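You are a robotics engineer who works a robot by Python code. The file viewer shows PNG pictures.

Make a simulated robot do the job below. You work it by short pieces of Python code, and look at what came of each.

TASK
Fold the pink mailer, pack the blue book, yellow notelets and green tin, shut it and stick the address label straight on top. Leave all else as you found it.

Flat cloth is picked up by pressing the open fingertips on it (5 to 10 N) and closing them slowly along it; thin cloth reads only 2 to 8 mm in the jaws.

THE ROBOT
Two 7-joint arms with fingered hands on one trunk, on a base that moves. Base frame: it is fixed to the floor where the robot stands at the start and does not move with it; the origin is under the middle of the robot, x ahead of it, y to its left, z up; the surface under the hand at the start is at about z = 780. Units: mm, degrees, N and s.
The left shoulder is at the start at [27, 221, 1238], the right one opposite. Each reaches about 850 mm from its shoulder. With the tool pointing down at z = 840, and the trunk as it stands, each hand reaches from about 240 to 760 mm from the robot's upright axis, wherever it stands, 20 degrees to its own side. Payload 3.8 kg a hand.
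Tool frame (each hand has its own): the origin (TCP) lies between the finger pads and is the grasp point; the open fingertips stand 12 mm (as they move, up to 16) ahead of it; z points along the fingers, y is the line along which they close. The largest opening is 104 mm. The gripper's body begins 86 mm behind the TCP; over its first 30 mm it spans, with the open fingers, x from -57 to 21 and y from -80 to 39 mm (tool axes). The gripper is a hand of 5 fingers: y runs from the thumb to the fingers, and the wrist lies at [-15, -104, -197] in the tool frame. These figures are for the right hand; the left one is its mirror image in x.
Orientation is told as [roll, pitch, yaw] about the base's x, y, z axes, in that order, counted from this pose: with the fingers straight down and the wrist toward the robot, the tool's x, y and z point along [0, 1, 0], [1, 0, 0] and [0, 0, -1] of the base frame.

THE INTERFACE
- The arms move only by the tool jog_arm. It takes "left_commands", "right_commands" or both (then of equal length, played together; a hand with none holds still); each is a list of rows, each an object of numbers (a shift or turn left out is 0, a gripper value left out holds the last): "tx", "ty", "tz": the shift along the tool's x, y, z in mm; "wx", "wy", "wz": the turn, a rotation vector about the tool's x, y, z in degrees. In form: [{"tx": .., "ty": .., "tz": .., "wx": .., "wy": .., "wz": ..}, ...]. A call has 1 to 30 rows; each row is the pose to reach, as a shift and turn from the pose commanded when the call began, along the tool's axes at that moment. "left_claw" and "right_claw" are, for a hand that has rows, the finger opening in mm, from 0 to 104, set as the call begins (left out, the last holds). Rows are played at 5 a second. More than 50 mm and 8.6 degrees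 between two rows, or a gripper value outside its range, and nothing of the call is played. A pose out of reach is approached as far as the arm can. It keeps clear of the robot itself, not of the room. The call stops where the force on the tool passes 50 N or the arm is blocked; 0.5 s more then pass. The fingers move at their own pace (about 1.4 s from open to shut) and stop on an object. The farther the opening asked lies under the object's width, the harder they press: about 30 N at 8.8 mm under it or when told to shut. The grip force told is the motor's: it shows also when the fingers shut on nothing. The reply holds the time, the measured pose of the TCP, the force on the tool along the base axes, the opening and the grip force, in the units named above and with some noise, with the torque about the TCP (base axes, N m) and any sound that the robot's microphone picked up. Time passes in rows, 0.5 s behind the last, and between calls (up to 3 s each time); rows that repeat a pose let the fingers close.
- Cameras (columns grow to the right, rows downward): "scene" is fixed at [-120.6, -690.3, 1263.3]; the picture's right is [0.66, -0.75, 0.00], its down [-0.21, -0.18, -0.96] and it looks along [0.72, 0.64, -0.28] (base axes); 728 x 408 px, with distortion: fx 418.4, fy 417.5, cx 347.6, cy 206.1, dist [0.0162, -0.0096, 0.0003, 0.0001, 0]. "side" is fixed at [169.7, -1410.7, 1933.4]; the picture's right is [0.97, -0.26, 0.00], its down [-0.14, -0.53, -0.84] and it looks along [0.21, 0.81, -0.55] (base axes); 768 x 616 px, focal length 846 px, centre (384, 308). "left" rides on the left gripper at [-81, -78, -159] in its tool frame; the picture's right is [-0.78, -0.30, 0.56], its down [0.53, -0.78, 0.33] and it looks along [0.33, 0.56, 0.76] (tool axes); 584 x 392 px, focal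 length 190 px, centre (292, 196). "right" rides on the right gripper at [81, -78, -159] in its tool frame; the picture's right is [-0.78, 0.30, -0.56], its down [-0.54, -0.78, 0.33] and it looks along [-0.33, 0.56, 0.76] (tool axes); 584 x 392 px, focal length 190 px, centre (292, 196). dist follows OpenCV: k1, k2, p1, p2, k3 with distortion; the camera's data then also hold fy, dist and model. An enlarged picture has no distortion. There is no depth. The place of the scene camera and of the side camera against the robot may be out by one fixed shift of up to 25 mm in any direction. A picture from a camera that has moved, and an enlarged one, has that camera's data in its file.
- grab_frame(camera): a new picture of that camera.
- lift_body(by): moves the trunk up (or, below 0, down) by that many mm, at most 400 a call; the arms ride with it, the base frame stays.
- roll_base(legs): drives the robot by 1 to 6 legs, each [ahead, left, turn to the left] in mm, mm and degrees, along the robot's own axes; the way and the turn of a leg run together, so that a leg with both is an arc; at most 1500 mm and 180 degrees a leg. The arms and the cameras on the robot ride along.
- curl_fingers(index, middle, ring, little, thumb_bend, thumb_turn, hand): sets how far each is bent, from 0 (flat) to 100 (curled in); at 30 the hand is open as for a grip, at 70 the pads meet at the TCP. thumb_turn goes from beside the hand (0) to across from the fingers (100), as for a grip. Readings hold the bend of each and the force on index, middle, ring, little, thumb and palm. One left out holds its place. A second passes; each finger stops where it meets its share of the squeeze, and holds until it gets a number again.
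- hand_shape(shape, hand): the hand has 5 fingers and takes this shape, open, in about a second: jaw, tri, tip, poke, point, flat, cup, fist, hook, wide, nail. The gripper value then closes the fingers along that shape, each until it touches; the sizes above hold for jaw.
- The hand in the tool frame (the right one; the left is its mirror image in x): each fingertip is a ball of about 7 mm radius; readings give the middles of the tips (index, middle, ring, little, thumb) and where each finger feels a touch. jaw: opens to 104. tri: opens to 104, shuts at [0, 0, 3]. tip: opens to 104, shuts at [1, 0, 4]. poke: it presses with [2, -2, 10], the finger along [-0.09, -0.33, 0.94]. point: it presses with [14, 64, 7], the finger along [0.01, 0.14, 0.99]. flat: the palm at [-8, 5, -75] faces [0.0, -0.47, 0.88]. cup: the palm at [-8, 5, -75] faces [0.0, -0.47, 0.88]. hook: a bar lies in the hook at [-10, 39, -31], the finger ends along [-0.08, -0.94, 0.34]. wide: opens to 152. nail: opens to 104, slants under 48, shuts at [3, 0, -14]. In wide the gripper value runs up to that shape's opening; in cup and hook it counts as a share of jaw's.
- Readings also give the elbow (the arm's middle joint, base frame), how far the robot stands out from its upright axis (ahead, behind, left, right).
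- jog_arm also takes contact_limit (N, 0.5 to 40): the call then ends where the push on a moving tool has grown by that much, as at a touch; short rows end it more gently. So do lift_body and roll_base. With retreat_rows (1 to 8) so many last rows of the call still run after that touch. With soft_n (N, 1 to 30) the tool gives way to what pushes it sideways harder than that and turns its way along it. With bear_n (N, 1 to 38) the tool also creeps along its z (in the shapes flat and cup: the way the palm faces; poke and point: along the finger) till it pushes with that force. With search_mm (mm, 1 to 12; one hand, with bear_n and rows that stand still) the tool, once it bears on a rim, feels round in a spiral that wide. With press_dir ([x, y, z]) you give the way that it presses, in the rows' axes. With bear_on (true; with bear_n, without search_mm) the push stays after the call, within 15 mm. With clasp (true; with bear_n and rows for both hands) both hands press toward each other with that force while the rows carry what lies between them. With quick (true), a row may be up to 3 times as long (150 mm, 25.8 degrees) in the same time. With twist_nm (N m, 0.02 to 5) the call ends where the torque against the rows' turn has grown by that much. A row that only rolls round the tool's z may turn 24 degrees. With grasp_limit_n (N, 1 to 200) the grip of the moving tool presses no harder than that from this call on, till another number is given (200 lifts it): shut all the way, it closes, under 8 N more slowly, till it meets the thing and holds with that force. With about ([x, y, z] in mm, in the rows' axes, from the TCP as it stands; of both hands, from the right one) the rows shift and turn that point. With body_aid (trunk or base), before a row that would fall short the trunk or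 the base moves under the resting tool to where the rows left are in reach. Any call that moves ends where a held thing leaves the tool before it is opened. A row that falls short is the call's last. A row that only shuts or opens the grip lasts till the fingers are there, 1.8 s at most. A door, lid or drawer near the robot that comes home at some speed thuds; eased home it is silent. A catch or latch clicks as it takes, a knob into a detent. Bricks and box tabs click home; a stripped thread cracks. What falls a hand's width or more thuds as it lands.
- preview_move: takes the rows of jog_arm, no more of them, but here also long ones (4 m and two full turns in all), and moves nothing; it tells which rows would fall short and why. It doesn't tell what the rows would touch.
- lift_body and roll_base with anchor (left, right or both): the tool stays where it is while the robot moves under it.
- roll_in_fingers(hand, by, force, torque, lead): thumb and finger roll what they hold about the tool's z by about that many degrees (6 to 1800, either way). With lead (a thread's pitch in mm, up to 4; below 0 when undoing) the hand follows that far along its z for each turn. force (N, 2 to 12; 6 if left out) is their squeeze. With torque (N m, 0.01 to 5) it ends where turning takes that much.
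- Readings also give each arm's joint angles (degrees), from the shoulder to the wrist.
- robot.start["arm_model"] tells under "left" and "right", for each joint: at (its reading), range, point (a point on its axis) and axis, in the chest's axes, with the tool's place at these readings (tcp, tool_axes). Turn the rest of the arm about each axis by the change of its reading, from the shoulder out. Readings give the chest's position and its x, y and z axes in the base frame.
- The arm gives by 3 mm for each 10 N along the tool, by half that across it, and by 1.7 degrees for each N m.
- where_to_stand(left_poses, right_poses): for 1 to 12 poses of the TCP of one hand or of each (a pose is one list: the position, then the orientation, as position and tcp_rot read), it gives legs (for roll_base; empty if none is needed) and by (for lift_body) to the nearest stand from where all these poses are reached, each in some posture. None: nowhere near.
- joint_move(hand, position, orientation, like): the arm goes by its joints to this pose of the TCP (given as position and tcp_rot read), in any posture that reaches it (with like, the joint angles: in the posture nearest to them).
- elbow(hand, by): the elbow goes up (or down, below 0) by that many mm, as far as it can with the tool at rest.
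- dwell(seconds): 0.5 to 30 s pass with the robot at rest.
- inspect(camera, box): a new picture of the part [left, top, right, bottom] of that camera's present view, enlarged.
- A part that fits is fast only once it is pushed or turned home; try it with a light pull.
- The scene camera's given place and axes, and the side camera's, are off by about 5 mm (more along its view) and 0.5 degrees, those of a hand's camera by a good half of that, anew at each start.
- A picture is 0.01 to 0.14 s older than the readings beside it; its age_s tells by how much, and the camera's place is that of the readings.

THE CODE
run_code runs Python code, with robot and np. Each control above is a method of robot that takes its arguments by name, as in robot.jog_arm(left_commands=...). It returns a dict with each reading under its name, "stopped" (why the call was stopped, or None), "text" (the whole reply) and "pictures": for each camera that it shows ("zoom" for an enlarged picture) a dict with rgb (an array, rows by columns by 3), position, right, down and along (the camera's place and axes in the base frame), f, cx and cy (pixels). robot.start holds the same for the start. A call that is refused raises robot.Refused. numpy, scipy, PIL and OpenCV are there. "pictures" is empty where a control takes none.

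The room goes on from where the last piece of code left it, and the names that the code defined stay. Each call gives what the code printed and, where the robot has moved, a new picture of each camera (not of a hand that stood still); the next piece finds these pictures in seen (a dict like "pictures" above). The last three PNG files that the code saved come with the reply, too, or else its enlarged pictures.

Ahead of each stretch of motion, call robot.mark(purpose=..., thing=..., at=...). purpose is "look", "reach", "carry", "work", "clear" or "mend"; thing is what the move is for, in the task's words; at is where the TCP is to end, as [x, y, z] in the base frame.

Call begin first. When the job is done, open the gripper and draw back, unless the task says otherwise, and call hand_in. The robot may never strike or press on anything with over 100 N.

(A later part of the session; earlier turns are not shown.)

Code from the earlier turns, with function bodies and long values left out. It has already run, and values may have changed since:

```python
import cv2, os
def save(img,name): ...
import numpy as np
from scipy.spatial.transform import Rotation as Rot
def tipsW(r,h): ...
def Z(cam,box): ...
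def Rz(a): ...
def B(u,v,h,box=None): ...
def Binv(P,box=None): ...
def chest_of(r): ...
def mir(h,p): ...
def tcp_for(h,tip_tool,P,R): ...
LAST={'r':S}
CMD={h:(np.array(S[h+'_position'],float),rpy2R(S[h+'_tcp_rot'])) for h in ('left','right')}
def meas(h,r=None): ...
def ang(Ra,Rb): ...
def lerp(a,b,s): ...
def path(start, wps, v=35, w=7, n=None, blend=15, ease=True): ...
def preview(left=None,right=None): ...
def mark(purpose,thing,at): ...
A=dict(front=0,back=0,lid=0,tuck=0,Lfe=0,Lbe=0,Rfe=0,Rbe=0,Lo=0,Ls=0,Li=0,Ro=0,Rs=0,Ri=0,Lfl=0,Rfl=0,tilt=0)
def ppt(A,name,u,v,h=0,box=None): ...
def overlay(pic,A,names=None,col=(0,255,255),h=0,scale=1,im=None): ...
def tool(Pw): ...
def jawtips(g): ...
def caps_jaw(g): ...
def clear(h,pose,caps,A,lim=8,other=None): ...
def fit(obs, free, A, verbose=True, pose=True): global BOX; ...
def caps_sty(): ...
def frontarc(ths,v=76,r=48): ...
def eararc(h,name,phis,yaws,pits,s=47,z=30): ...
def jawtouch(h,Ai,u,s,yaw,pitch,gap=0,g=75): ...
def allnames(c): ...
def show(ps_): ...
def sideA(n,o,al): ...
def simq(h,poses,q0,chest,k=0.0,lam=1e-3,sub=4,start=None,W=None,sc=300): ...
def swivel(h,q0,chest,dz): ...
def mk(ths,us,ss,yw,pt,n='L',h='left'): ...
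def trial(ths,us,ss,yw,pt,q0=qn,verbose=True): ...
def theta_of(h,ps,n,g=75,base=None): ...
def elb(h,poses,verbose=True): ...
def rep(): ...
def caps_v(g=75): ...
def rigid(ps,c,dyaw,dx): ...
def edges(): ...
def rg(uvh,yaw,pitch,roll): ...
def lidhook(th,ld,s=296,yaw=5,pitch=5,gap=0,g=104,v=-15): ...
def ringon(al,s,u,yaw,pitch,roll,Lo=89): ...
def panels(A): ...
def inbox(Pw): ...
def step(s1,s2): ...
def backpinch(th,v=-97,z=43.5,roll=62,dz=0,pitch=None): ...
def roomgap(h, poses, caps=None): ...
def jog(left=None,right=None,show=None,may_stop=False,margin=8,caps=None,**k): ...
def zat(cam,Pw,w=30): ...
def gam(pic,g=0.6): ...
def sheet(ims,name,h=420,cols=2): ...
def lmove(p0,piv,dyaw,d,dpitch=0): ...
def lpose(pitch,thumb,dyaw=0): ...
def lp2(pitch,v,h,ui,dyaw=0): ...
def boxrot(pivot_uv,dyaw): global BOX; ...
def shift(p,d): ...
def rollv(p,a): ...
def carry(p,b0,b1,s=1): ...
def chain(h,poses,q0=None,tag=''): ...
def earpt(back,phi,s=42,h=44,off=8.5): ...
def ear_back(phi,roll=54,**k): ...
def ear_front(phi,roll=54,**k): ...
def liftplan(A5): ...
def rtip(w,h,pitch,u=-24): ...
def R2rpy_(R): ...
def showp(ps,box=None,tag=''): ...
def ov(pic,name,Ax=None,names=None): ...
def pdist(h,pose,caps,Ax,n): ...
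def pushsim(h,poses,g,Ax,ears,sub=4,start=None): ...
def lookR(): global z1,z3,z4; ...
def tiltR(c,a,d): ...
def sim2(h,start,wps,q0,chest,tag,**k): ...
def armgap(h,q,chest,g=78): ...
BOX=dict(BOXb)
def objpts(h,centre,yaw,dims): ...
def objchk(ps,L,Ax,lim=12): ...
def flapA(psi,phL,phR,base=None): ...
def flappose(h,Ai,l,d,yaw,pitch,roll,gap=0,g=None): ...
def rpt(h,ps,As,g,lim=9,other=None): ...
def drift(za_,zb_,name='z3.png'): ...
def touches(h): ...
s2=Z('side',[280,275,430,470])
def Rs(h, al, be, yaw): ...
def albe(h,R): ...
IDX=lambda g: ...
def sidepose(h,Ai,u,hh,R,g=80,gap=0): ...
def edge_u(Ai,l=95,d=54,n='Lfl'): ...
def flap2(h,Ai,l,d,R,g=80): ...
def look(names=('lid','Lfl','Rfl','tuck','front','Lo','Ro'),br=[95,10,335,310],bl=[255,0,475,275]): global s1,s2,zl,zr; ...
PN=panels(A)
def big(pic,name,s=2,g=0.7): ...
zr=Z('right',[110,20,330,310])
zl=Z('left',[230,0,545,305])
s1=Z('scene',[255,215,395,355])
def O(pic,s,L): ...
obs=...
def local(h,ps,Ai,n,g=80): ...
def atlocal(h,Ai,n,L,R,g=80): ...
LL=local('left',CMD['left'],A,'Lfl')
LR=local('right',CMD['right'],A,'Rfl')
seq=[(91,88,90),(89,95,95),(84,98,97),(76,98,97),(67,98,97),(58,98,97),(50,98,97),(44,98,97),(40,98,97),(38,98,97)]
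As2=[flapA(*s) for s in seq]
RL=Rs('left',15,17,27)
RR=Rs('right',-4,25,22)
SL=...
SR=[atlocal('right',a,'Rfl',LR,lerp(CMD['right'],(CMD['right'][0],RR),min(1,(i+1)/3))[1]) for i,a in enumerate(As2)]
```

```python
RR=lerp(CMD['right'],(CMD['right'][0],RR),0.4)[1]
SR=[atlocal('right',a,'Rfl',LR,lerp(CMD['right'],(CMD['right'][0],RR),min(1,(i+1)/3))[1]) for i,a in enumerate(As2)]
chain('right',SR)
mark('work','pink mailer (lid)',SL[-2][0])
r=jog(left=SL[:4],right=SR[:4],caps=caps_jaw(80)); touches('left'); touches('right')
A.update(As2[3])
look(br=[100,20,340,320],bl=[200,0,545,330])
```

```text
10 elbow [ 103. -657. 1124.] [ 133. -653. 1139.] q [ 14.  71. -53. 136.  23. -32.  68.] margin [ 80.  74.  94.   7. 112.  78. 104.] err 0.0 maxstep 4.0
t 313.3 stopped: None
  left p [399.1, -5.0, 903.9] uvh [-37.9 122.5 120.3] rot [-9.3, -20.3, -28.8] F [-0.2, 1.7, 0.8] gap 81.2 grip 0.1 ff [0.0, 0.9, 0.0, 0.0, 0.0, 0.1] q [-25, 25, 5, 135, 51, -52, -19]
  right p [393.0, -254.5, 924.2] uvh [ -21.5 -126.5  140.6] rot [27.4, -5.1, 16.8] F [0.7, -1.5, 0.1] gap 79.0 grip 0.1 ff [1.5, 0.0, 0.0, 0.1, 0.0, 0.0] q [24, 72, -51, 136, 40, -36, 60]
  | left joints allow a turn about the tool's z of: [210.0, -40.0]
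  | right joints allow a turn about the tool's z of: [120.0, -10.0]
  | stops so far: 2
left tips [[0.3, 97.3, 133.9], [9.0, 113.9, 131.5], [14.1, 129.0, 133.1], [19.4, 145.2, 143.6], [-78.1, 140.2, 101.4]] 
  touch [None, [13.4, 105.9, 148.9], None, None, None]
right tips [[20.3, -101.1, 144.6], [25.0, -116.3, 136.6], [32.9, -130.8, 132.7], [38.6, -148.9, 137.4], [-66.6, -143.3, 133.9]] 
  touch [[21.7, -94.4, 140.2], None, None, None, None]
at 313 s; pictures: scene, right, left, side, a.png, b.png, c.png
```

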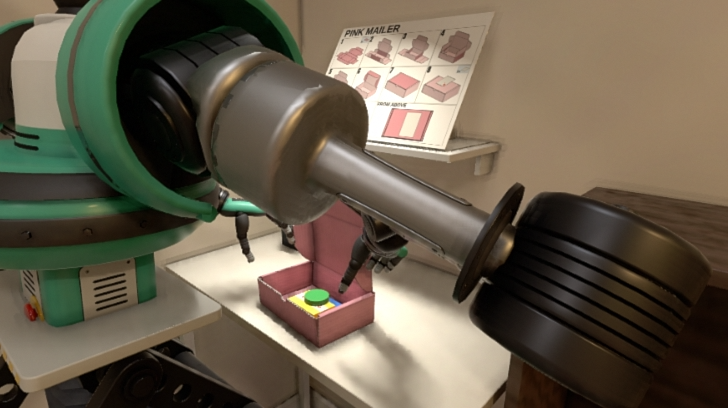

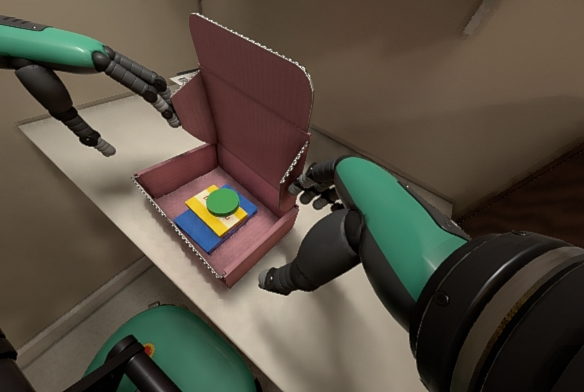

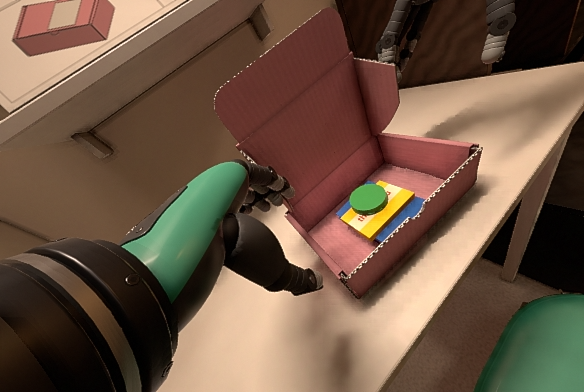

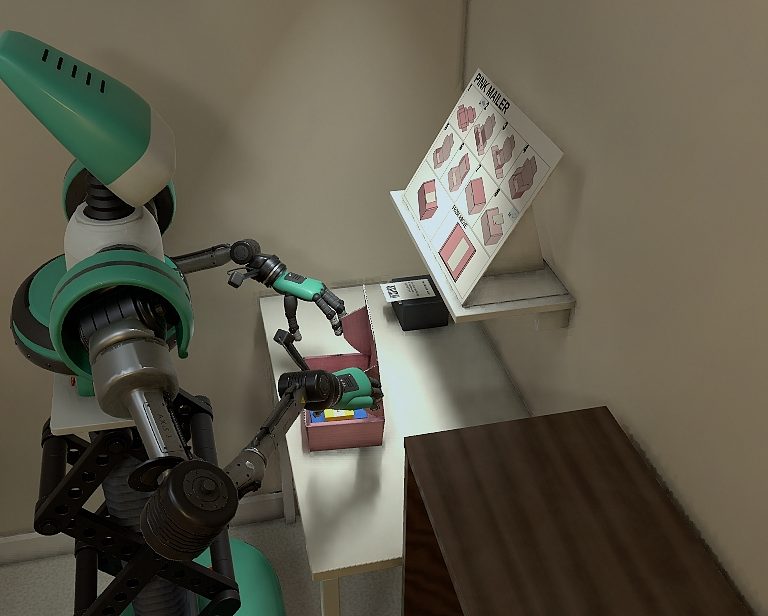

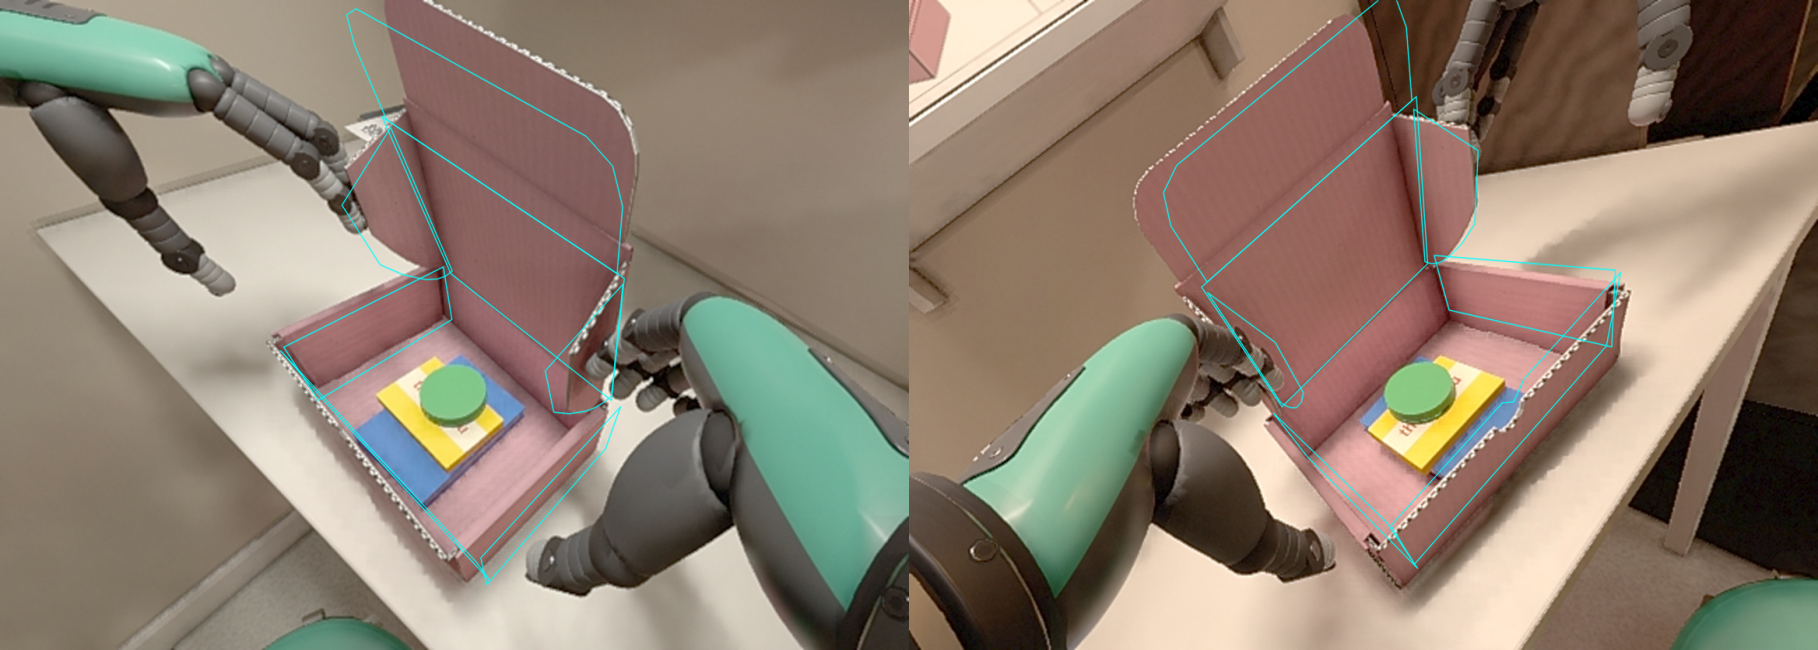

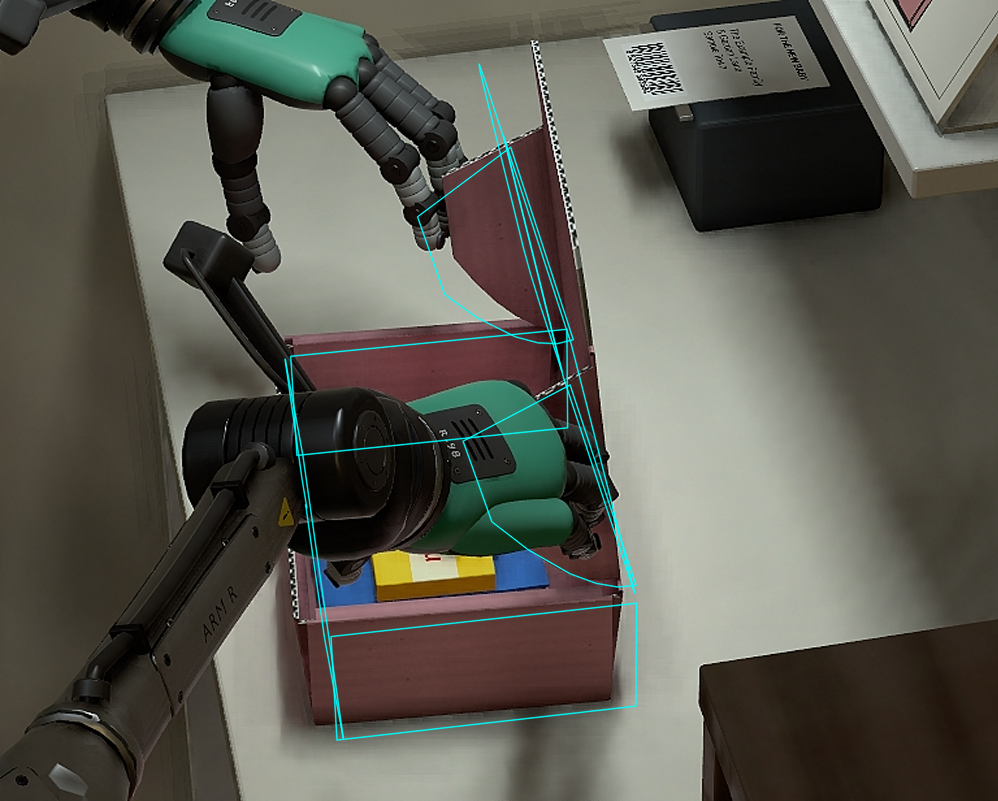

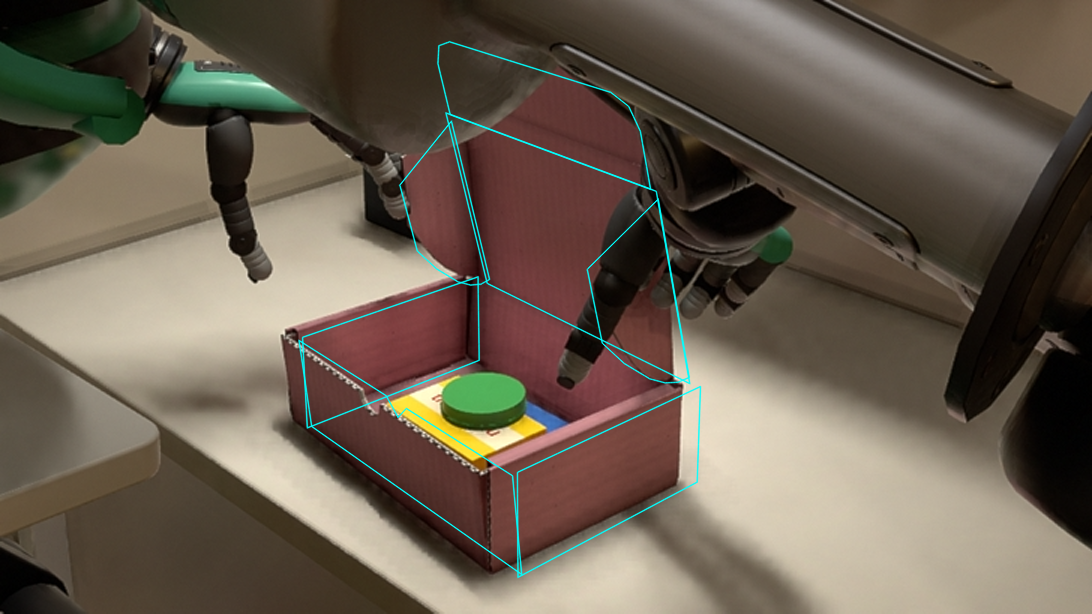

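```python
zr=Z('right',[110,5,330,300]); zl=Z('left',[200,0,500,305]); s1=Z('scene',[250,215,390,355])
big(zr,'a.png'); big(zl,'b.png')
c1=Z('scene',[296,245,332,275]); c2=Z('scene',[355,275,391,305]); c3=Z('right',[190,120,245,165]); c4=Z('left',[355,105,415,155]); c5=Z('side',[345,335,395,375]); c6=Z('left',[265,185,325,235])
sheet([gam(c)['rgb'] for c in (c1,c2,c3,c4,c5,c6)],'c.png',h=400,cols=3)
```

```text
at 313 s; pictures: a.png, b.png, c.png
```

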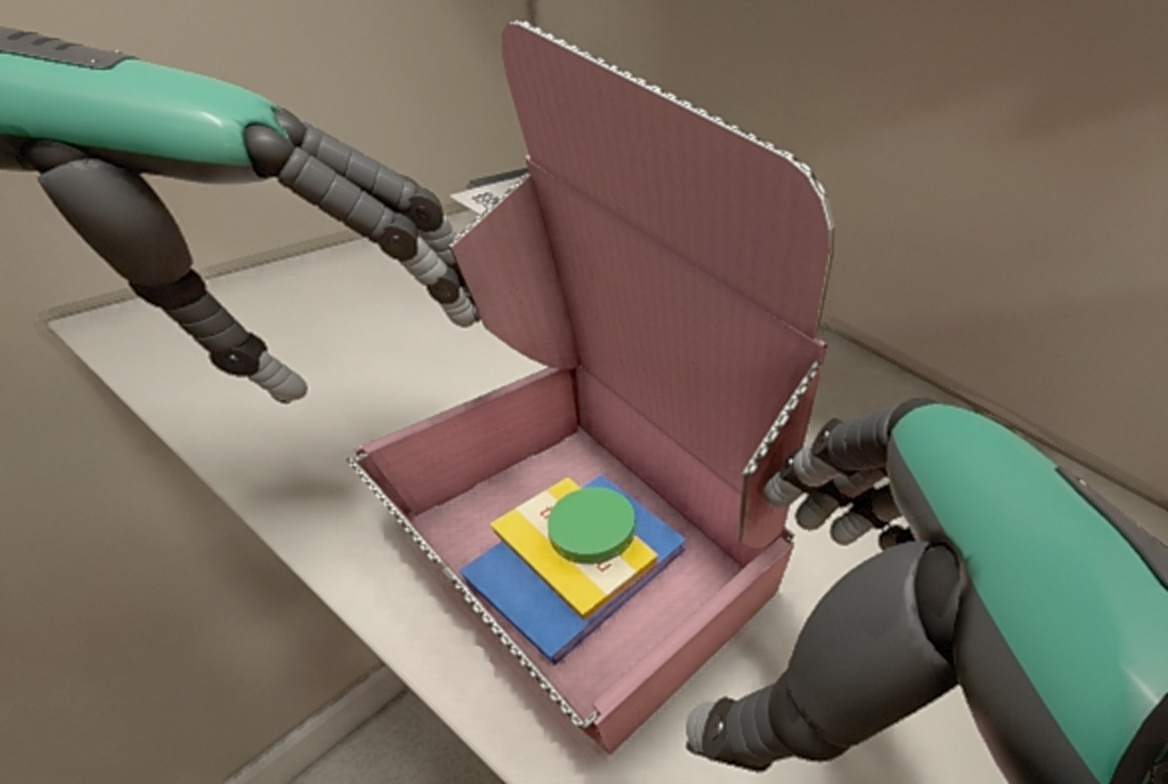

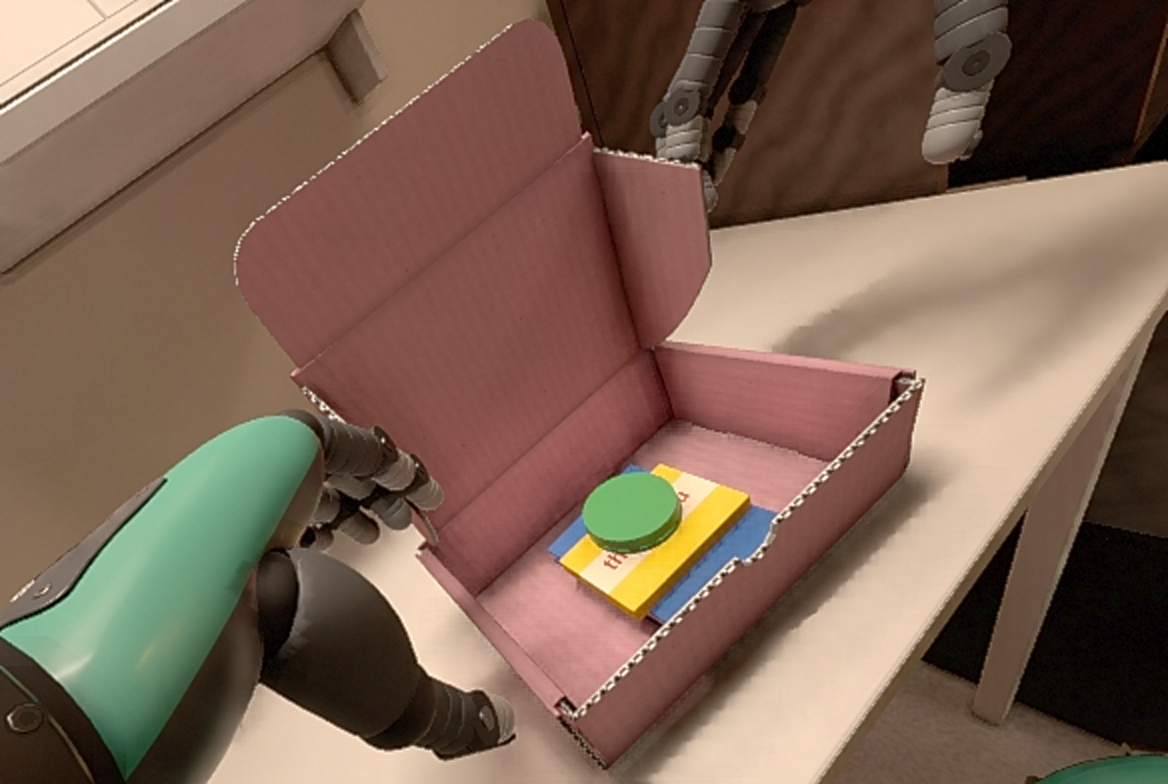

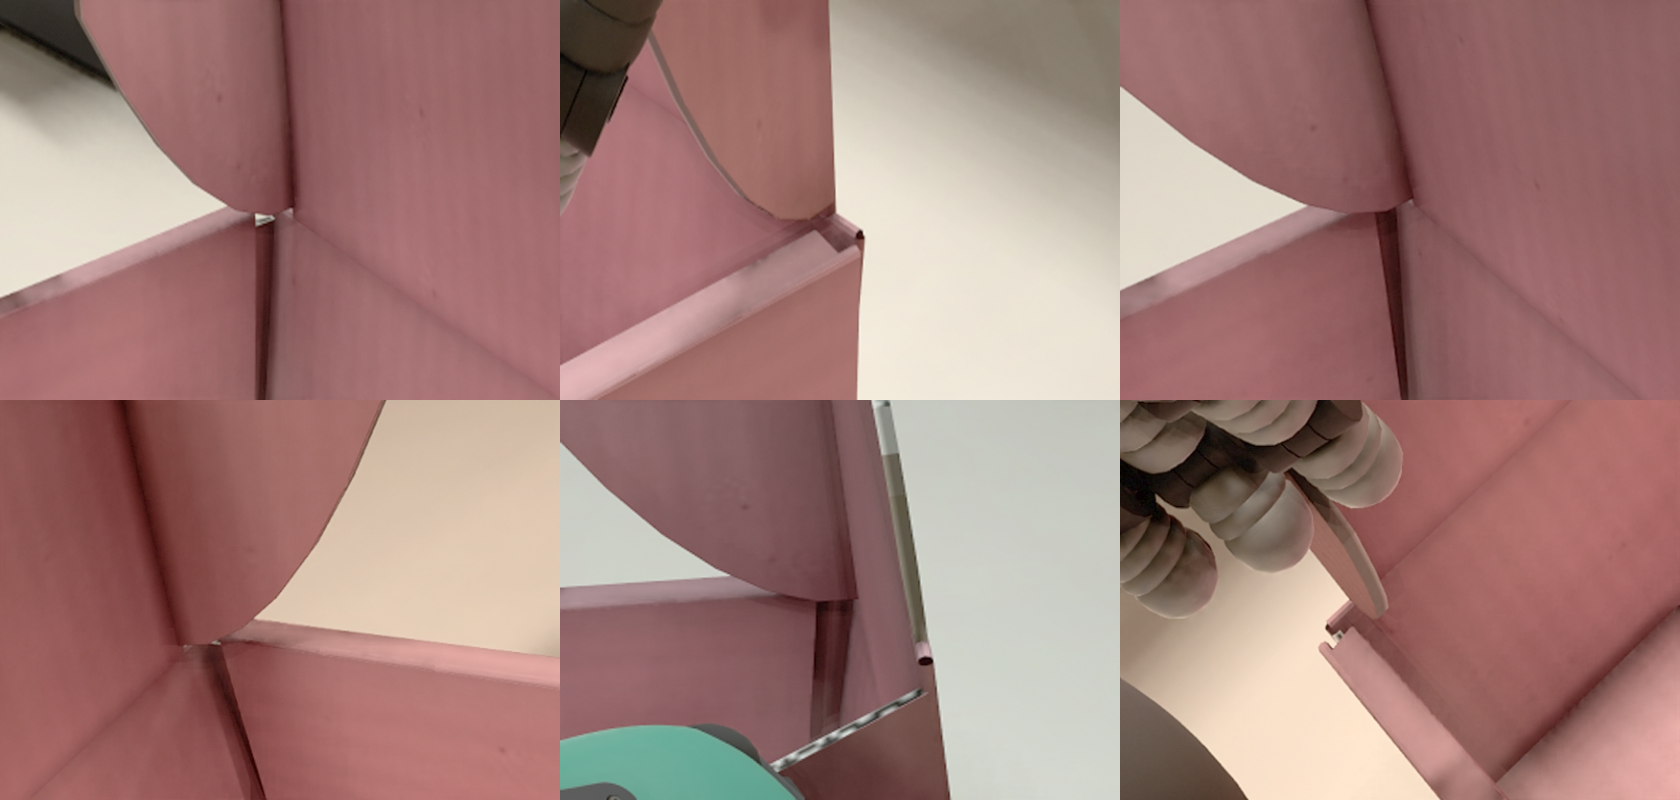

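```python
obs=O(zr,2,[(452,246,'Lfl',241,150.5,-1),(527,176,'Lfl',259.5,96.5,0),(527,157,'lid',266,96.5,0),(826,344,'lid',266,-96.5,0),(745,472,'Rfl',241,-150.5,-1.5),(742,541,'Rfl',191,-150.5,-1.5),(580,364,'lid',131.7,96.5,0),(581,431,'base',67.5,100.3,0),(349,461,'front',-132.3,105.3,-1.5),(585,727,'front',-132.3,-105.3,-1.5),(793,541,'Ro',70.5,-171.5,-3),(608,752,'Ro',-70.5,-107.3,-3)])
obs+=O(zl,2,[(588,132,'lid',266,-96.5,0),(699,165,'Rfl',241,-150.5,0),(711,266,'Rfl',191,-150.5,0),(645,349,'lid',131.7,-96.5,0),(674,420,'base',67.5,-100.3,0),(291,377,'lid',266,96.5,0),(924,380,'front',-132.3,-105.3,-1.5),(574,718,'front',-132.3,105.3,-1.5),(916,372,'Ro',-70.5,-171.5,-3),(416,555,'Lo',70.5,171.5,-3),(606,768,'Lo',-70.5,107.3,-3)])
obs+=O(s2,1.3,[(443,176,'Lfl',241,150.5,-1),(453,256,'Lfl',191,150.5,0),(316,724,'Ro',-70.5,-107.3,-3),(611,698,'Ro',70.5,-107.3,-3)])
fit(obs,['lid','Lfl','Rfl','front','back'],A)
print('psi',180-A['lid']-A['back'])
touches('left'); touches('right')
print(clear('left',meas('left'),caps_jaw(80),A,6),clear('right',meas('right'),caps_jaw(80),A,6))
for h,n in (('left','Lfl'),('right','Rfl')):
    T=panels(A)[n][0]; print(h,((Binv(tipsW(LAST['r'],h))-T[:3,3])@T[:3,:3]).round(1))
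sheet([overlay(gam(zr),A,scale=2),overlay(gam(zl),A,scale=2)],'a.png',h=650)
```

```text
c [ 421.2 -118.4] yaw -7.15 {'lid': np.float64(8.6), 'Lfl': np.float64(94.1), 'Rfl': np.float64(78.0), 'front': np.float64(84.7), 'back': np.float64(85.4)} err [1.1 3.3 1.5 2.3 0.9 1.  3.8 0.3 1.7 2.  0.4 2.1 1.9 0.3 0.2 2.8 1.6 2.3
 1.1 0.5 1.1 1.4 1.  0.7 1.3 1.  1.3]
psi 85.91899809341
left tips [[3.0, 85.9, 133.9], [11.1, 102.8, 131.5], [15.7, 118.0, 133.1], [20.5, 134.5, 143.6], [-76.8, 126.1, 101.4]] 
  touch [None, [15.9, 95.0, 148.9], None, None, None]
right tips [[29.9, -111.7, 144.6], [35.1, -126.7, 136.6], [43.5, -141.0, 132.7], [49.8, -158.9, 137.4], [-55.6, -156.9, 133.9]] 
  touch [[31.0, -105.0, 140.2], None, None, None, None]
{('middletip', 'Lfl'): 2.1, ('middle2', 'Lfl'): 3.3, ('indextip', 'Lfl'): 5.1, ('index2', 'Lfl'): 5.6} {('indextip', 'Rfl'): -0.5, ('index2', 'Rfl'): 3.8}
left [[209.5 162.7   4.3]
 [206.4 153.6 -11.9]
 [207.7 147.8 -26.8]
 [217.9 141.2 -42.8]
 [182.7 241.5 -41.5]]
right [[ 218.2 -136.9   -8.5]
 [ 209.9 -135.5  -24.1]
 [ 205.4 -130.5  -39.7]
 [ 209.7 -127.8  -58.6]
 [ 213.7 -230.4  -34.7]]
at 313 s; pictures: a.png
```

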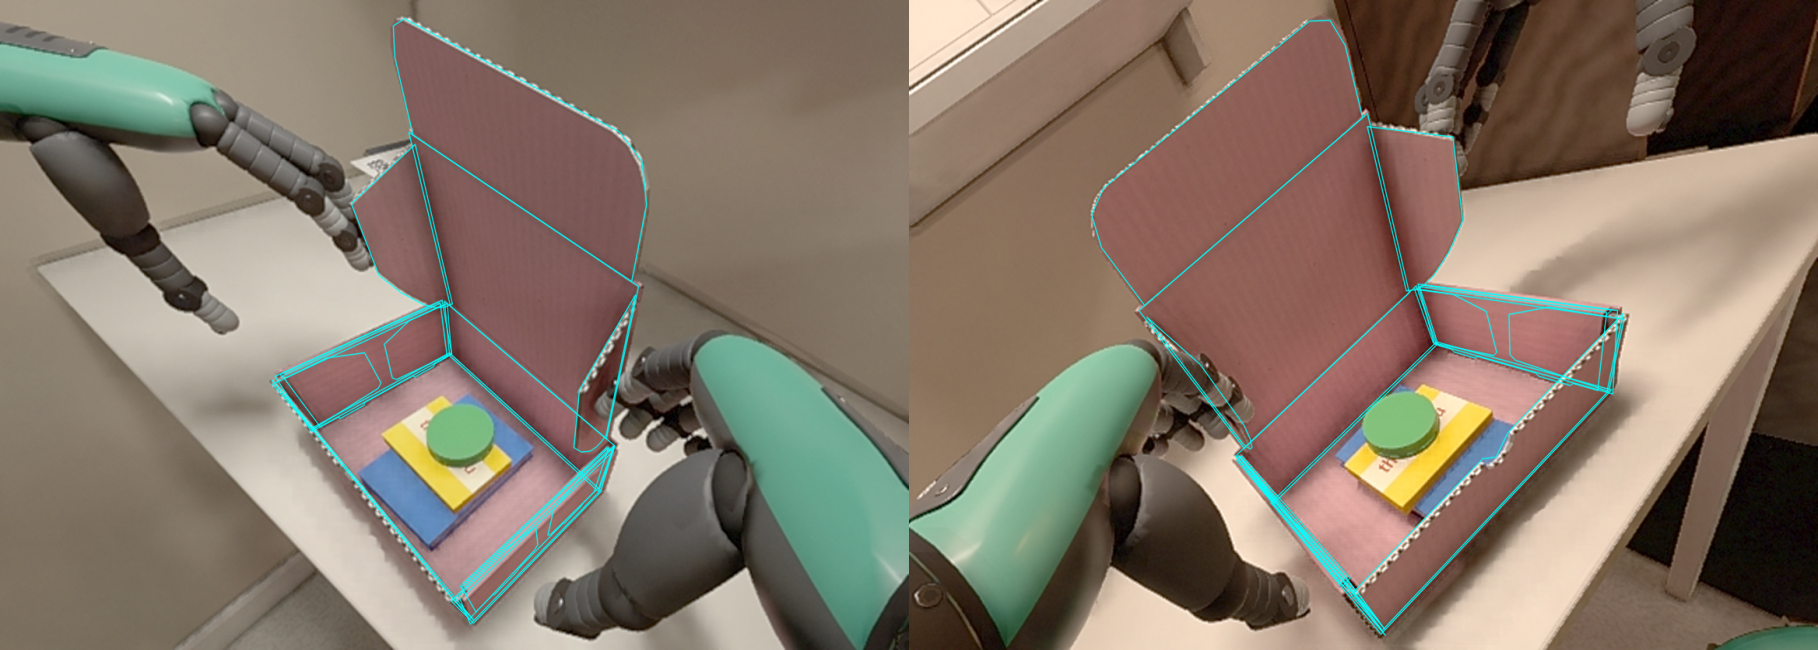

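```python
ch=chest_of(LAST['r'])
def FN(h): return 'Lfl' if h=='left' else 'Rfl'
def thumbpose(h,Ai,l,d,R,g,off=-10.8):
    sg=1 if h=='left' else -1
    return (tcp_for(h,jawtips(g)[4],ppt(Ai,FN(h),131.7+l,sg*(96.5+d),off),R),R)
def tiploc(h,ps,Ai,n,g,k):
    T=panels(Ai)[n][0]; return (Binv(ps[0]+ps[1]@mir(h,jawtips(g)[k]))-T[:3,3])@T[:3,:3]
def rep(h,ps,As,g,lim=7,other=None,k=4):
    for i,(p,a) in enumerate(zip(ps,As)):
        gi=g[i] if isinstance(g,list) else g
        c=clear(h,p,caps_jaw(gi),a,lim,other[i] if other else None)
        print(i,'th',Binv(p[0]+p[1]@mir(h,jawtips(gi)[4])).round(0),'ix',Binv(p[0]+p[1]@mir(h,jawtips(gi)[0])).round(0),{k[0]+'|'+k[1]:v for k,v in list(c.items())[:6]})
a90=flapA(90,97,97)
for al,be,yw,g in [(15,35,25,46),(15,35,30,46),(10,38,28,48),(10,35,22,44),(18,40,25,48)]:
    R=Rs('right',al,be,yw); ps=thumbpose('right',a90,86,42,R,g)
    print(al,be,yw,g,'index on lid',(tiploc('right',ps,a90,'lid',g,0)-[131.7,0,0]).round(1),'mid',(tiploc('right',ps,a90,'lid',g,1)-[131.7,0,0]).round(1),R2rpy_(R).round(0))
    rep('right',[ps],[a90],g,10)
```

```text
15 35 25 46 index on lid [111.3 -83.  -11.7] mid [103.2 -96.5 -18.1] [ 30. -22.   5.]
0 th [  31. -101.  147.] ix [ 84. -83. 172.] {'thumbtip|Rfl': -0.5, 'indextip|lid': 1.7, 'index2|lid': 2.1, 'index2|tuck': 3.5, 'index2|Rfl': 4.6, 'index1|tuck': 7.4}
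15 35 30 46 index on lid [113.5 -78.9  -9. ] mid [106.  -92.  -16.7] [ 28. -25.  10.]
0 th [  31. -101.  147.] ix [ 81. -79. 174.] {'indextip|lid': -1.0, 'index2|lid': -0.7, 'thumbtip|Rfl': -0.5, 'index2|tuck': 0.1, 'index1|tuck': 1.8, 'index2|Rfl': 4.7}
10 38 28 48 index on lid [110.3 -80.2 -13.5] mid [101.2 -92.9 -20.3] [ 34. -20.   8.]
0 th [  31. -101.  147.] ix [ 86. -80. 171.] {'thumbtip|Rfl': -0.5, 'indextip|lid': 3.5, 'index2|lid': 4.5, 'index2|tuck': 7.0, 'index2|Rfl': 8.1}
10 35 22 44 index on lid [105.8 -84.  -12.1] mid [ 97.  -97.5 -17.6] [ 32. -17.   4.]
0 th [  31. -101.  147.] ix [ 85. -84. 167.] {'thumbtip|Rfl': -0.5, 'indextip|lid': 2.1, 'index2|lid': 3.5, 'index2|Rfl': 6.2, 'middletip|lid': 7.6, 'index2|tuck': 7.7}
18 40 25 48 index on lid [114.2 -86.6 -13.6] mid [105.  -99.5 -19.7] [ 35. -24.   2.]
0 th [  31. -101.  147.] ix [ 86. -87. 175.] {'thumbtip|Rfl': -0.5, 'indextip|lid': 3.6, 'index2|lid': 3.6, 'index2|Rfl': 5.1, 'index2|tuck': 5.5, 'indextip|Rfl': 7.6}
at 313 s; pictures: none, as the robot has not moved
```

```python
GP=45
RF={h:Rs(h,8,36,28) for h in ('left','right')}
ps=thumbpose('right',a90,86,42,RF['right'],GP); print((tiploc('right',ps,a90,'lid',GP,0)-[131.7,0,0]).round(1)); rep('right',[ps],[a90],GP,10)
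def ipose(h,uvh,R,g=80,k=0): return (tcp_for(h,jawtips(g)[k],B(*uvh),R),R)
def Rm(h,s): return lerp(CMD[h],(CMD[h][0],RF[h]),s)[1]
print(ang(CMD['left'][1],RF['left']),ang(CMD['right'][1],RF['right']))
K1L=[ipose('left',q,Rm('left',s)) for q,s in [((4,93,134),0.03),((6,106,135),0.12),((9,121,137),0.27),((15,138,141),0.45),((32,152,146),0.63),((52,153,151),0.78),((62,151,154),0.85)]]
K1R=[ipose('right',q,Rm('right',s)) for q,s in [((32,-116,145),0.03),((36,-123,145),0.12),((41,-129,146),0.27),((48,-136,148),0.45),((56,-141,151),0.63),((63,-143,154),0.78),((67,-143,156),0.85)]]
Ak=[flapA(87,a,b) for a,b in [(87,72),(74,62),(60,53),(54,48),(54,48),(54,48),(54,48)]]
rep('left',K1L,Ak,80); rep('right',K1R,Ak,80)
Ar=flapA(88,54,48)
K2={}
for h in RF:
    sg=1 if h=='left' else -1
    c=thumbpose(h,Ar,86,43,RF[h],GP); K2[h]=path((K1L if h=='left' else K1R)[-1],[ipose(h,(20,sg*158,147),RF[h],GP,4),ipose(h,(48,sg*146,147),RF[h],GP,4),c],v=22,blend=8)
    rep(h,K2[h],[Ar]*len(K2[h]),GP)
ph=[60,70,80,89,97]; A3=[flapA(89,p,p) for p in ph]
K3={h:[thumbpose(h,a,86,43-0.6*i,RF[h],GP) for i,a in enumerate(A3)] for h in RF}
def lidrot(ps,dpsi,Ai=None):
    # turn a hand pose with the lid about its hinge; dpsi>0 closes
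    Ai=Ai or A; c=ppt(Ai,'lid',131.7,0,-1.5); ax=Rz(BOX['yaw'])@np.array([0,-1.,0]); Q=Rot.from_rotvec(np.radians(dpsi)*ax).as_matrix()
    return (c+Q@(ps[0]-c),Q@ps[1])
pss=[85,78,71,64,57,50,44,39,36]; A4=[flapA(p,97,97) for p in pss]
K4={h:[lidrot(K3[h][-1],89-p) for p in pss] for h in RF}
for h,o in (('left','right'),('right','left')):
    rep(h,K3[h]+K4[h],A3+A4,GP,other=[(o,p,caps_jaw(GP)) for p in K3[o]+K4[o]])
allL=K1L+K2['left']+K3['left']+K4['left']; allR=K1R+K2['right']+K3['right']+K4['right']
chain('left',allL); chain('right',allR)
print(roomgap('left',allL,caps_jaw(GP)),roomgap('right',allR,caps_jaw(GP)))
```

```text
[107.6 -79.2 -10.7]
0 th [  31. -101.  147.] ix [ 83. -79. 169.] {'thumbtip|Rfl': -0.5, 'indextip|lid': 0.7, 'index2|lid': 2.2, 'index2|tuck': 5.6, 'index2|Rfl': 7.0, 'middletip|lid': 7.7}
21.53294979117069 16.025126570150434
0 th [-77. 132. 101.] ix [  4.  93. 134.] {'middletip|Lfl': 1.9, 'middle2|Lfl': 3.2, 'indextip|Lfl': 6.0, 'index2|Lfl': 6.5}
1 th [-75. 144. 102.] ix [  6. 106. 135.] {'middletip|Lfl': 2.8, 'middle2|Lfl': 4.3, 'indextip|Lfl': 5.3, 'index2|Lfl': 5.8}
2 th [-72. 158. 104.] ix [  9. 121. 137.] {'middletip|Lfl': 6.5, 'indextip|Lfl': 6.5}
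3 th [-67. 173. 108.] ix [ 15. 138. 141.] {}
4 th [-51. 186. 113.] ix [ 32. 152. 146.] {}
5 th [-31. 186. 118.] ix [ 52. 153. 151.] {}
6 th [-21. 183. 121.] ix [ 62. 151. 154.] {}
0 th [ -52. -160.  134.] ix [  32. -116.  145.] {'indextip|Rfl': -1.6, 'index2|Rfl': 2.8}
1 th [ -48. -166.  132.] ix [  36. -123.  145.] {'indextip|Rfl': -0.8, 'index2|Rfl': 3.6}
2 th [ -43. -170.  129.] ix [  41. -129.  146.] {'indextip|Rfl': 0.3, 'index2|Rfl': 4.6}
3 th [ -37. -175.  127.] ix [  48. -136.  148.] {'indextip|Rfl': 6.5}
4 th [ -28. -177.  126.] ix [  56. -141.  151.] {}
5 th [ -21. -177.  126.] ix [  63. -143.  154.] {}
6 th [ -17. -176.  126.] ix [  67. -143.  156.] {}
0 th [  1. 173. 131.] ix [ 52. 151. 153.] {}
1 th [ 13. 164. 141.] ix [ 65. 142. 163.] {}
2 th [ 27. 155. 147.] ix [ 79. 133. 169.] {}
3 th [ 44. 147. 147.] ix [ 96. 126. 169.] {}
4 th [ 44. 135. 146.] ix [ 96. 114. 168.] {'thumbtip|Lfl': 5.7}
5 th [ 42. 129. 146.] ix [ 94. 108. 168.] {'thumbtip|Lfl': -0.5, 'thumb1|Lfl': 4.5}
0 th [   5. -167.  136.] ix [  58. -144.  157.] {}
1 th [  19. -159.  146.] ix [  71. -137.  167.] {}
2 th [  36. -151.  147.] ix [  88. -130.  169.] {}
3 th [  47. -139.  146.] ix [  99. -117.  168.] {'thumbtip|Rfl': 5.1}
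4 th [  45. -132.  146.] ix [  97. -111.  168.] {'thumbtip|Rfl': -0.5, 'thumb1|Rfl': 3.3}
0 th [ 40. 126. 146.] ix [ 92. 105. 168.] {'thumbtip|Lfl': -0.5, 'thumb1|Lfl': 5.5}
1 th [ 36. 120. 146.] ix [ 88.  98. 168.] {'thumbtip|Lfl': -0.5}
2 th [ 33. 113. 146.] ix [ 85.  91. 168.] {'thumbtip|Lfl': -0.5, 'indextip|lid': 4.4, 'index2|lid': 6.0, 'indextip|Lfl': 6.6}
3 th [ 31. 107. 146.] ix [ 84.  85. 168.] {'thumbtip|Lfl': -0.5, 'indextip|lid': 2.9, 'index2|lid': 4.6}
4 th [ 31. 101. 146.] ix [ 83.  79. 168.] {'thumbtip|Lfl': -0.5, 'indextip|lid': 2.5, 'index2|lid': 4.2}
5 th [ 25. 101. 143.] ix [ 76.  79. 168.] {'thumbtip|Lfl': -0.5, 'indextip|lid': 2.5, 'index2|lid': 4.2}
6 th [ 16. 101. 137.] ix [ 63.  79. 168.] {'thumbtip|Lfl': -0.5, 'indextip|lid': 2.5, 'index2|lid': 4.2}
7 th [  7. 101. 129.] ix [ 50.  79. 165.] {'thumbtip|Lfl': -0.5, 'indextip|lid': 2.5, 'index2|lid': 4.2}
8 th [ -1. 101. 120.] ix [ 37.  79. 162.] {'thumbtip|Lfl': -0.5, 'indextip|lid': 2.5, 'index2|lid': 4.2}
9 th [ -8. 101. 111.] ix [ 25.  79. 156.] {'thumbtip|Lfl': -0.5, 'indextip|lid': 2.5, 'index2|lid': 4.2}
10 th [-13. 101. 100.] ix [ 14.  79. 150.] {'thumbtip|Lfl': -0.5, 'indextip|lid': 2.5, 'index2|lid': 4.2}
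11 th [-17. 101.  91.] ix [  5.  79. 143.] {'thumbtip|Lfl': -0.5, 'indextip|lid': 2.5, 'index2|lid': 4.2}
12 th [-19. 101.  83.] ix [ -2.  79. 137.] {'thumbtip|Lfl': -0.5, 'indextip|lid': 2.5, 'index2|lid': 4.2}
13 th [-20. 101.  78.] ix [ -6.  79. 133.] {'thumbtip|Lfl': -0.5, 'indextip|lid': 2.5, 'index2|lid': 4.2, 'thumbtip|Ls': 5.6}
0 th [  40. -126.  146.] ix [  92. -105.  168.] {'thumbtip|Rfl': -0.5, 'thumb1|Rfl': 5.5}
1 th [  36. -120.  146.] ix [ 88. -98. 168.] {'thumbtip|Rfl': -0.5}
2 th [  33. -113.  146.] ix [ 85. -91. 168.] {'thumbtip|Rfl': -0.5, 'indextip|lid': 4.4, 'index2|lid': 6.0, 'indextip|Rfl': 6.6}
3 th [  31. -107.  146.] ix [ 84. -85. 168.] {'thumbtip|Rfl': -0.5, 'indextip|lid': 2.9, 'index2|lid': 4.6}
4 th [  31. -101.  146.] ix [ 83. -79. 168.] {'thumbtip|Rfl': -0.5, 'indextip|lid': 2.5, 'index2|lid': 4.2}
5 th [  25. -101.  143.] ix [ 76. -79. 168.] {'thumbtip|Rfl': -0.5, 'indextip|lid': 2.5, 'index2|lid': 4.2}
6 th [  16. -101.  137.] ix [ 63. -79. 168.] {'thumbtip|Rfl': -0.5, 'indextip|lid': 2.5, 'index2|lid': 4.2}
7 th [   7. -101.  129.] ix [ 50. -79. 165.] {'thumbtip|Rfl': -0.5, 'indextip|lid': 2.5, 'index2|lid': 4.2}
8 th [  -1. -101.  120.] ix [ 37. -79. 162.] {'thumbtip|Rfl': -0.5, 'indextip|lid': 2.5, 'index2|lid': 4.2}
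9 th [  -8. -101.  111.] ix [ 25. -79. 156.] {'thumbtip|Rfl': -0.5, 'indextip|lid': 2.5, 'index2|lid': 4.2}
10 th [ -13. -101.  100.] ix [ 14. -79. 150.] {'thumbtip|Rfl': -0.5, 'indextip|lid': 2.5, 'index2|lid': 4.2}
11 th [ -17. -101.   91.] ix [  5. -79. 143.] {'thumbtip|Rfl': -0.5, 'indextip|lid': 2.5, 'index2|lid': 4.2}
12 th [ -19. -101.   83.] ix [ -2. -79. 137.] {'thumbtip|Rfl': -0.5, 'indextip|lid': 2.5, 'index2|lid': 4.2}
13 th [ -20. -101.   78.] ix [ -6. -79. 133.] {'thumbtip|Rfl': -0.5, 'indextip|lid': 2.5, 'index2|lid': 4.2, 'thumbtip|Rs': 5.6}
 27 elbow [-38.  73. 957.] [ 99. 215. 995.] q [ -20.    2.   13.  102.  117.  -65. -109.] margin [ 42.  25. 134.  10.  47.  50.  63.] err 0.0 maxstep 16.0
 26 elbow [ -91. -663.  985.] [ 137. -379. 1154.] q [-33.  -1.  -6. 112. -49.  39.  43.] margin [ 32.  22.  96.   9. 111.  76.  93.] err 0.0 maxstep 16.0
{'cab': (467.0, 'indextip', 17), 'shelf': (90.0, 'palm', 10), 'wallL': (84.9, 'elbow', 5), 'wallB': (210.8, 'little1', 10), 'disp': (102.6, 'littletip', 6), 'table': (43.8, 'wmotor', 26)} {'cab': (83.0, 'wmotor', 10), 'shelf': (117.3, 'palm', 10), 'wallL': (564.4, 'indextip', 25), 'wallB': (252.1, 'ring1', 10), 'disp': (344.0, 'indextip', 16), 'table': (61.7, 'wmotor', 25)}
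at 313 s; pictures: none, as the robot has not moved
```

```python
GP=43
RF={h:Rs(h,5,35,28) for h in ('left','right')}
def cornerpose(h,Ai,l,R,g,gap=0):
    # thumb on the flap, index on the lid's outer face
    best=None
    for d in np.arange(58,20,-0.25):
        ps=thumbpose(h,Ai,l,d,R,g)
        if pdist(h,ps,IDX(g),Ai,'lid')[0]>=gap and tiploc(h,ps,Ai,'lid',g,0)[2]<-3: return ps,d
pss=[89,85,78,71,64,57,50,44,39,36]; A4=[flapA(p,97,97) for p in pss]
K4={}
for h in RF:
    o=[cornerpose(h,a,88,Rs(h,5+10*(89-p)/53,35,28),GP) for a,p in zip(A4,pss)]; K4[h]=[x[0] for x in o]; print([x[1] for x in o])
rep('left',K4['left'],A4,GP,other=[('right',p,caps_jaw(GP)) for p in K4['right']])
K1L=[ipose('left',q,Rm('left',s)) for q,s in [((4,93,134),0.03),((6,106,135),0.12),((9,121,137),0.27),((15,138,141),0.45),((32,152,146),0.63),((52,153,151),0.78),((62,151,154),0.85)]]
K1R=[ipose('right',q,Rm('right',s)) for q,s in [((32,-116,145),0.03),((36,-123,145),0.12),((41,-129,146),0.27),((48,-136,148),0.45),((56,-141,151),0.63),((63,-143,154),0.78),((67,-143,156),0.85)]]
for h in RF:
    sg=1 if h=='left' else -1
    c=thumbpose(h,Ar,88,42,RF[h],GP); K2[h]=path((K1L if h=='left' else K1R)[-1],[ipose(h,(20,sg*158,147),RF[h],GP,4),ipose(h,(48,sg*146,147),RF[h],GP,4),c],v=22,blend=8,n=6)
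K3={h:[thumbpose(h,a,88,42-0.6*i,RF[h],GP) for i,a in enumerate(A3)] for h in RF}
allL=K1L+K2['left']+K3['left']+K4['left']; allR=K1R+K2['right']+K3['right']+K4['right']
chain('left',allL); chain('right',allR)
print(roomgap('left',allL,caps_jaw(GP)),roomgap('right',allR,caps_jaw(GP)))
_=preview(left=allL,right=allR)
```

```text
[np.float64(41.25), np.float64(42.5), np.float64(44.0), np.float64(44.75), np.float64(45.0), np.float64(44.5), np.float64(43.5), np.float64(42.25), np.float64(40.75), np.float64(39.75)]
[np.float64(41.25), np.float64(42.5), np.float64(44.0), np.float64(44.75), np.float64(45.0), np.float64(44.5), np.float64(43.5), np.float64(42.25), np.float64(40.75), np.float64(39.75)]
0 th [ 30. 101. 148.] ix [ 81.  78. 167.] {'thumbtip|Lfl': -0.5, 'indextip|lid': 0.2, 'index2|lid': 2.4, 'middletip|lid': 7.0}
1 th [ 23. 101. 145.] ix [ 74.  78. 164.] {'thumbtip|Lfl': -0.5, 'indextip|lid': 0.1, 'index2|lid': 2.8, 'middletip|lid': 6.2}
2 th [ 12. 100. 138.] ix [ 62.  79. 158.] {'thumbtip|Lfl': -0.5, 'indextip|lid': 0.0, 'index2|lid': 3.7, 'middletip|lid': 5.1, 'middletip|Lfl': 6.8}
3 th [  2. 100. 129.] ix [ 52.  79. 150.] {'thumbtip|Lfl': -0.5, 'indextip|lid': 0.1, 'middletip|lid': 4.0, 'index2|lid': 4.7, 'middletip|Lfl': 5.7}
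4 th [ -6. 100. 120.] ix [ 44.  79. 142.] {'thumbtip|Lfl': -0.5, 'indextip|lid': 0.1, 'middletip|lid': 2.8, 'middletip|Lfl': 4.4, 'index2|lid': 5.5}
5 th [-12. 100. 110.] ix [ 38.  80. 133.] {'thumbtip|Lfl': -0.5, 'indextip|lid': 0.2, 'middletip|lid': 1.7, 'middletip|Lfl': 3.3, 'index2|lid': 6.3}
6 th [-17. 100. 100.] ix [ 33.  80. 124.] {'thumbtip|Lfl': -0.5, 'indextip|lid': 0.2, 'middletip|lid': 0.5, 'middletip|Lfl': 2.0, 'index2|lid': 7.0}
7 th [-19. 101.  91.] ix [ 30.  81. 116.] {'middletip|lid': -0.6, 'thumbtip|Lfl': -0.5, 'indextip|lid': 0.1, 'middletip|Lfl': 0.8}
8 th [-21. 101.  84.] ix [ 28.  81. 109.] {'middletip|lid': -1.4, 'thumbtip|Lfl': -0.5, 'middletip|Lfl': -0.0, 'indextip|lid': 0.2}
9 th [-21. 101.  80.] ix [ 28.  82. 105.] {'middletip|lid': -1.9, 'middletip|Lfl': -0.6, 'thumbtip|Lfl': -0.5, 'indextip|lid': 0.1}
 28 elbow [-38. 179. 975.] [107. 219. 995.] q [-15.  25.   1. 117.  74. -48. -27.] margin [ 42.  48. 134.  10.  84.  50. 145.] err 0.0 maxstep 7.0
 28 elbow [  65. -663. 1036.] [ 145. -599. 1156.] q [ -3.  51. -41. 128. -14. -28.  79.] margin [ 63.  70.  96.   9. 123.  80.  93.] err 0.0 maxstep 6.0
{'cab': (466.2, 'indextip', 17), 'shelf': (89.2, 'palm', 10), 'wallL': (81.0, 'elbow', 5), 'wallB': (209.5, 'little1', 10), 'disp': (102.8, 'littletip', 6), 'table': (135.9, 'palm', 27)} {'cab': (74.0, 'wmotor', 10), 'shelf': (114.4, 'palm', 12), 'wallL': (570.2, 'indextip', 24), 'wallB': (250.7, 'ring1', 11), 'disp': (343.1, 'indextip', 17), 'table': (135.9, 'palm', 27)}
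preview: every row is in reach
left fingertips at the last pose, as now bent (base frame): [[474.0, -48.0, 897.0], [483.0, -35.0, 889.0], [491.0, -21.0, 886.0], [498.0, -2.0, 891.0], [397.0, -9.0, 857.0]]
right fingertips at the last pose, as now bent (base frame): [[456.0, -200.0, 897.0], [460.0, -214.0, 889.0], [465.0, -230.0, 885.0], [465.0, -250.0, 889.0], [371.0, -218.0, 856.0]]
at 313 s; pictures: scene, side
```

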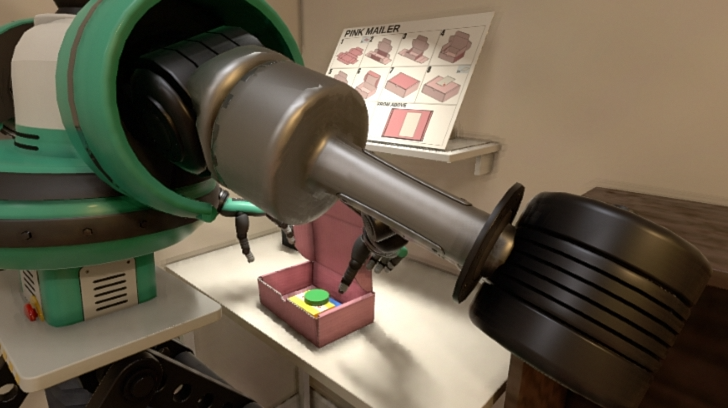

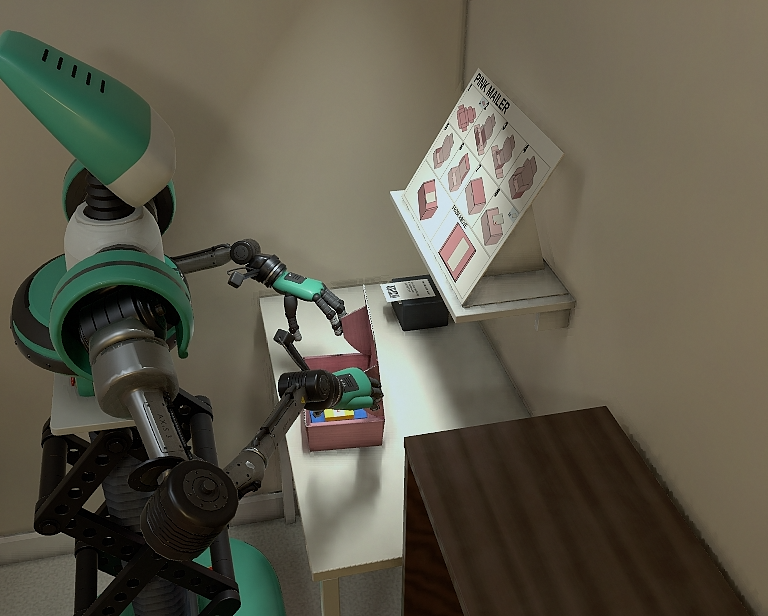

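```python
mark('mend','pink mailer (lid and flaps)',K3['left'][-1][0])
r=jog(left=K1L,right=K1R,caps=caps_jaw(80))
A.update(Ar)
look(br=[70,0,330,310],bl=[230,0,545,305])
big(zr,'a.png'); big(zl,'b.png'); save(overlay(s2,A,['lid','Lfl','Rfl','tuck','front','Lo','Ro'],scale=1.3),'c.png')
```

```text
t 315.3 stopped: None
  left p [465.2, 50.4, 926.6] uvh [ 22.7 173.  143. ] rot [-28.2, -17.3, -25.6] F [0.9, 0.7, -0.7] gap 80.6 grip 0.1 ff [0.0, 0.0, 0.0, 0.0, 0.0, 0.1] q [-4, 33, 9, 112, 80, -64, -20]
  right p [426.1, -285.8, 926.3] uvh [  25.7 -165.5  142.7] rot [30.9, -14.9, 11.9] F [0.6, 0.3, -0.1] gap 78.4 grip 0.0 ff [0.1, 0.0, 0.0, 0.1, 0.0, 0.0] q [14, 76, -44, 132, 23, -20, 74]
  | left joints allow a turn about the tool's z of: [160.0, -100.0]
  | right joints allow a turn about the tool's z of: [130.0, -10.0]
  | stops so far: 2
at 315 s; pictures: scene, right, left, side, a.png, b.png, c.png
```

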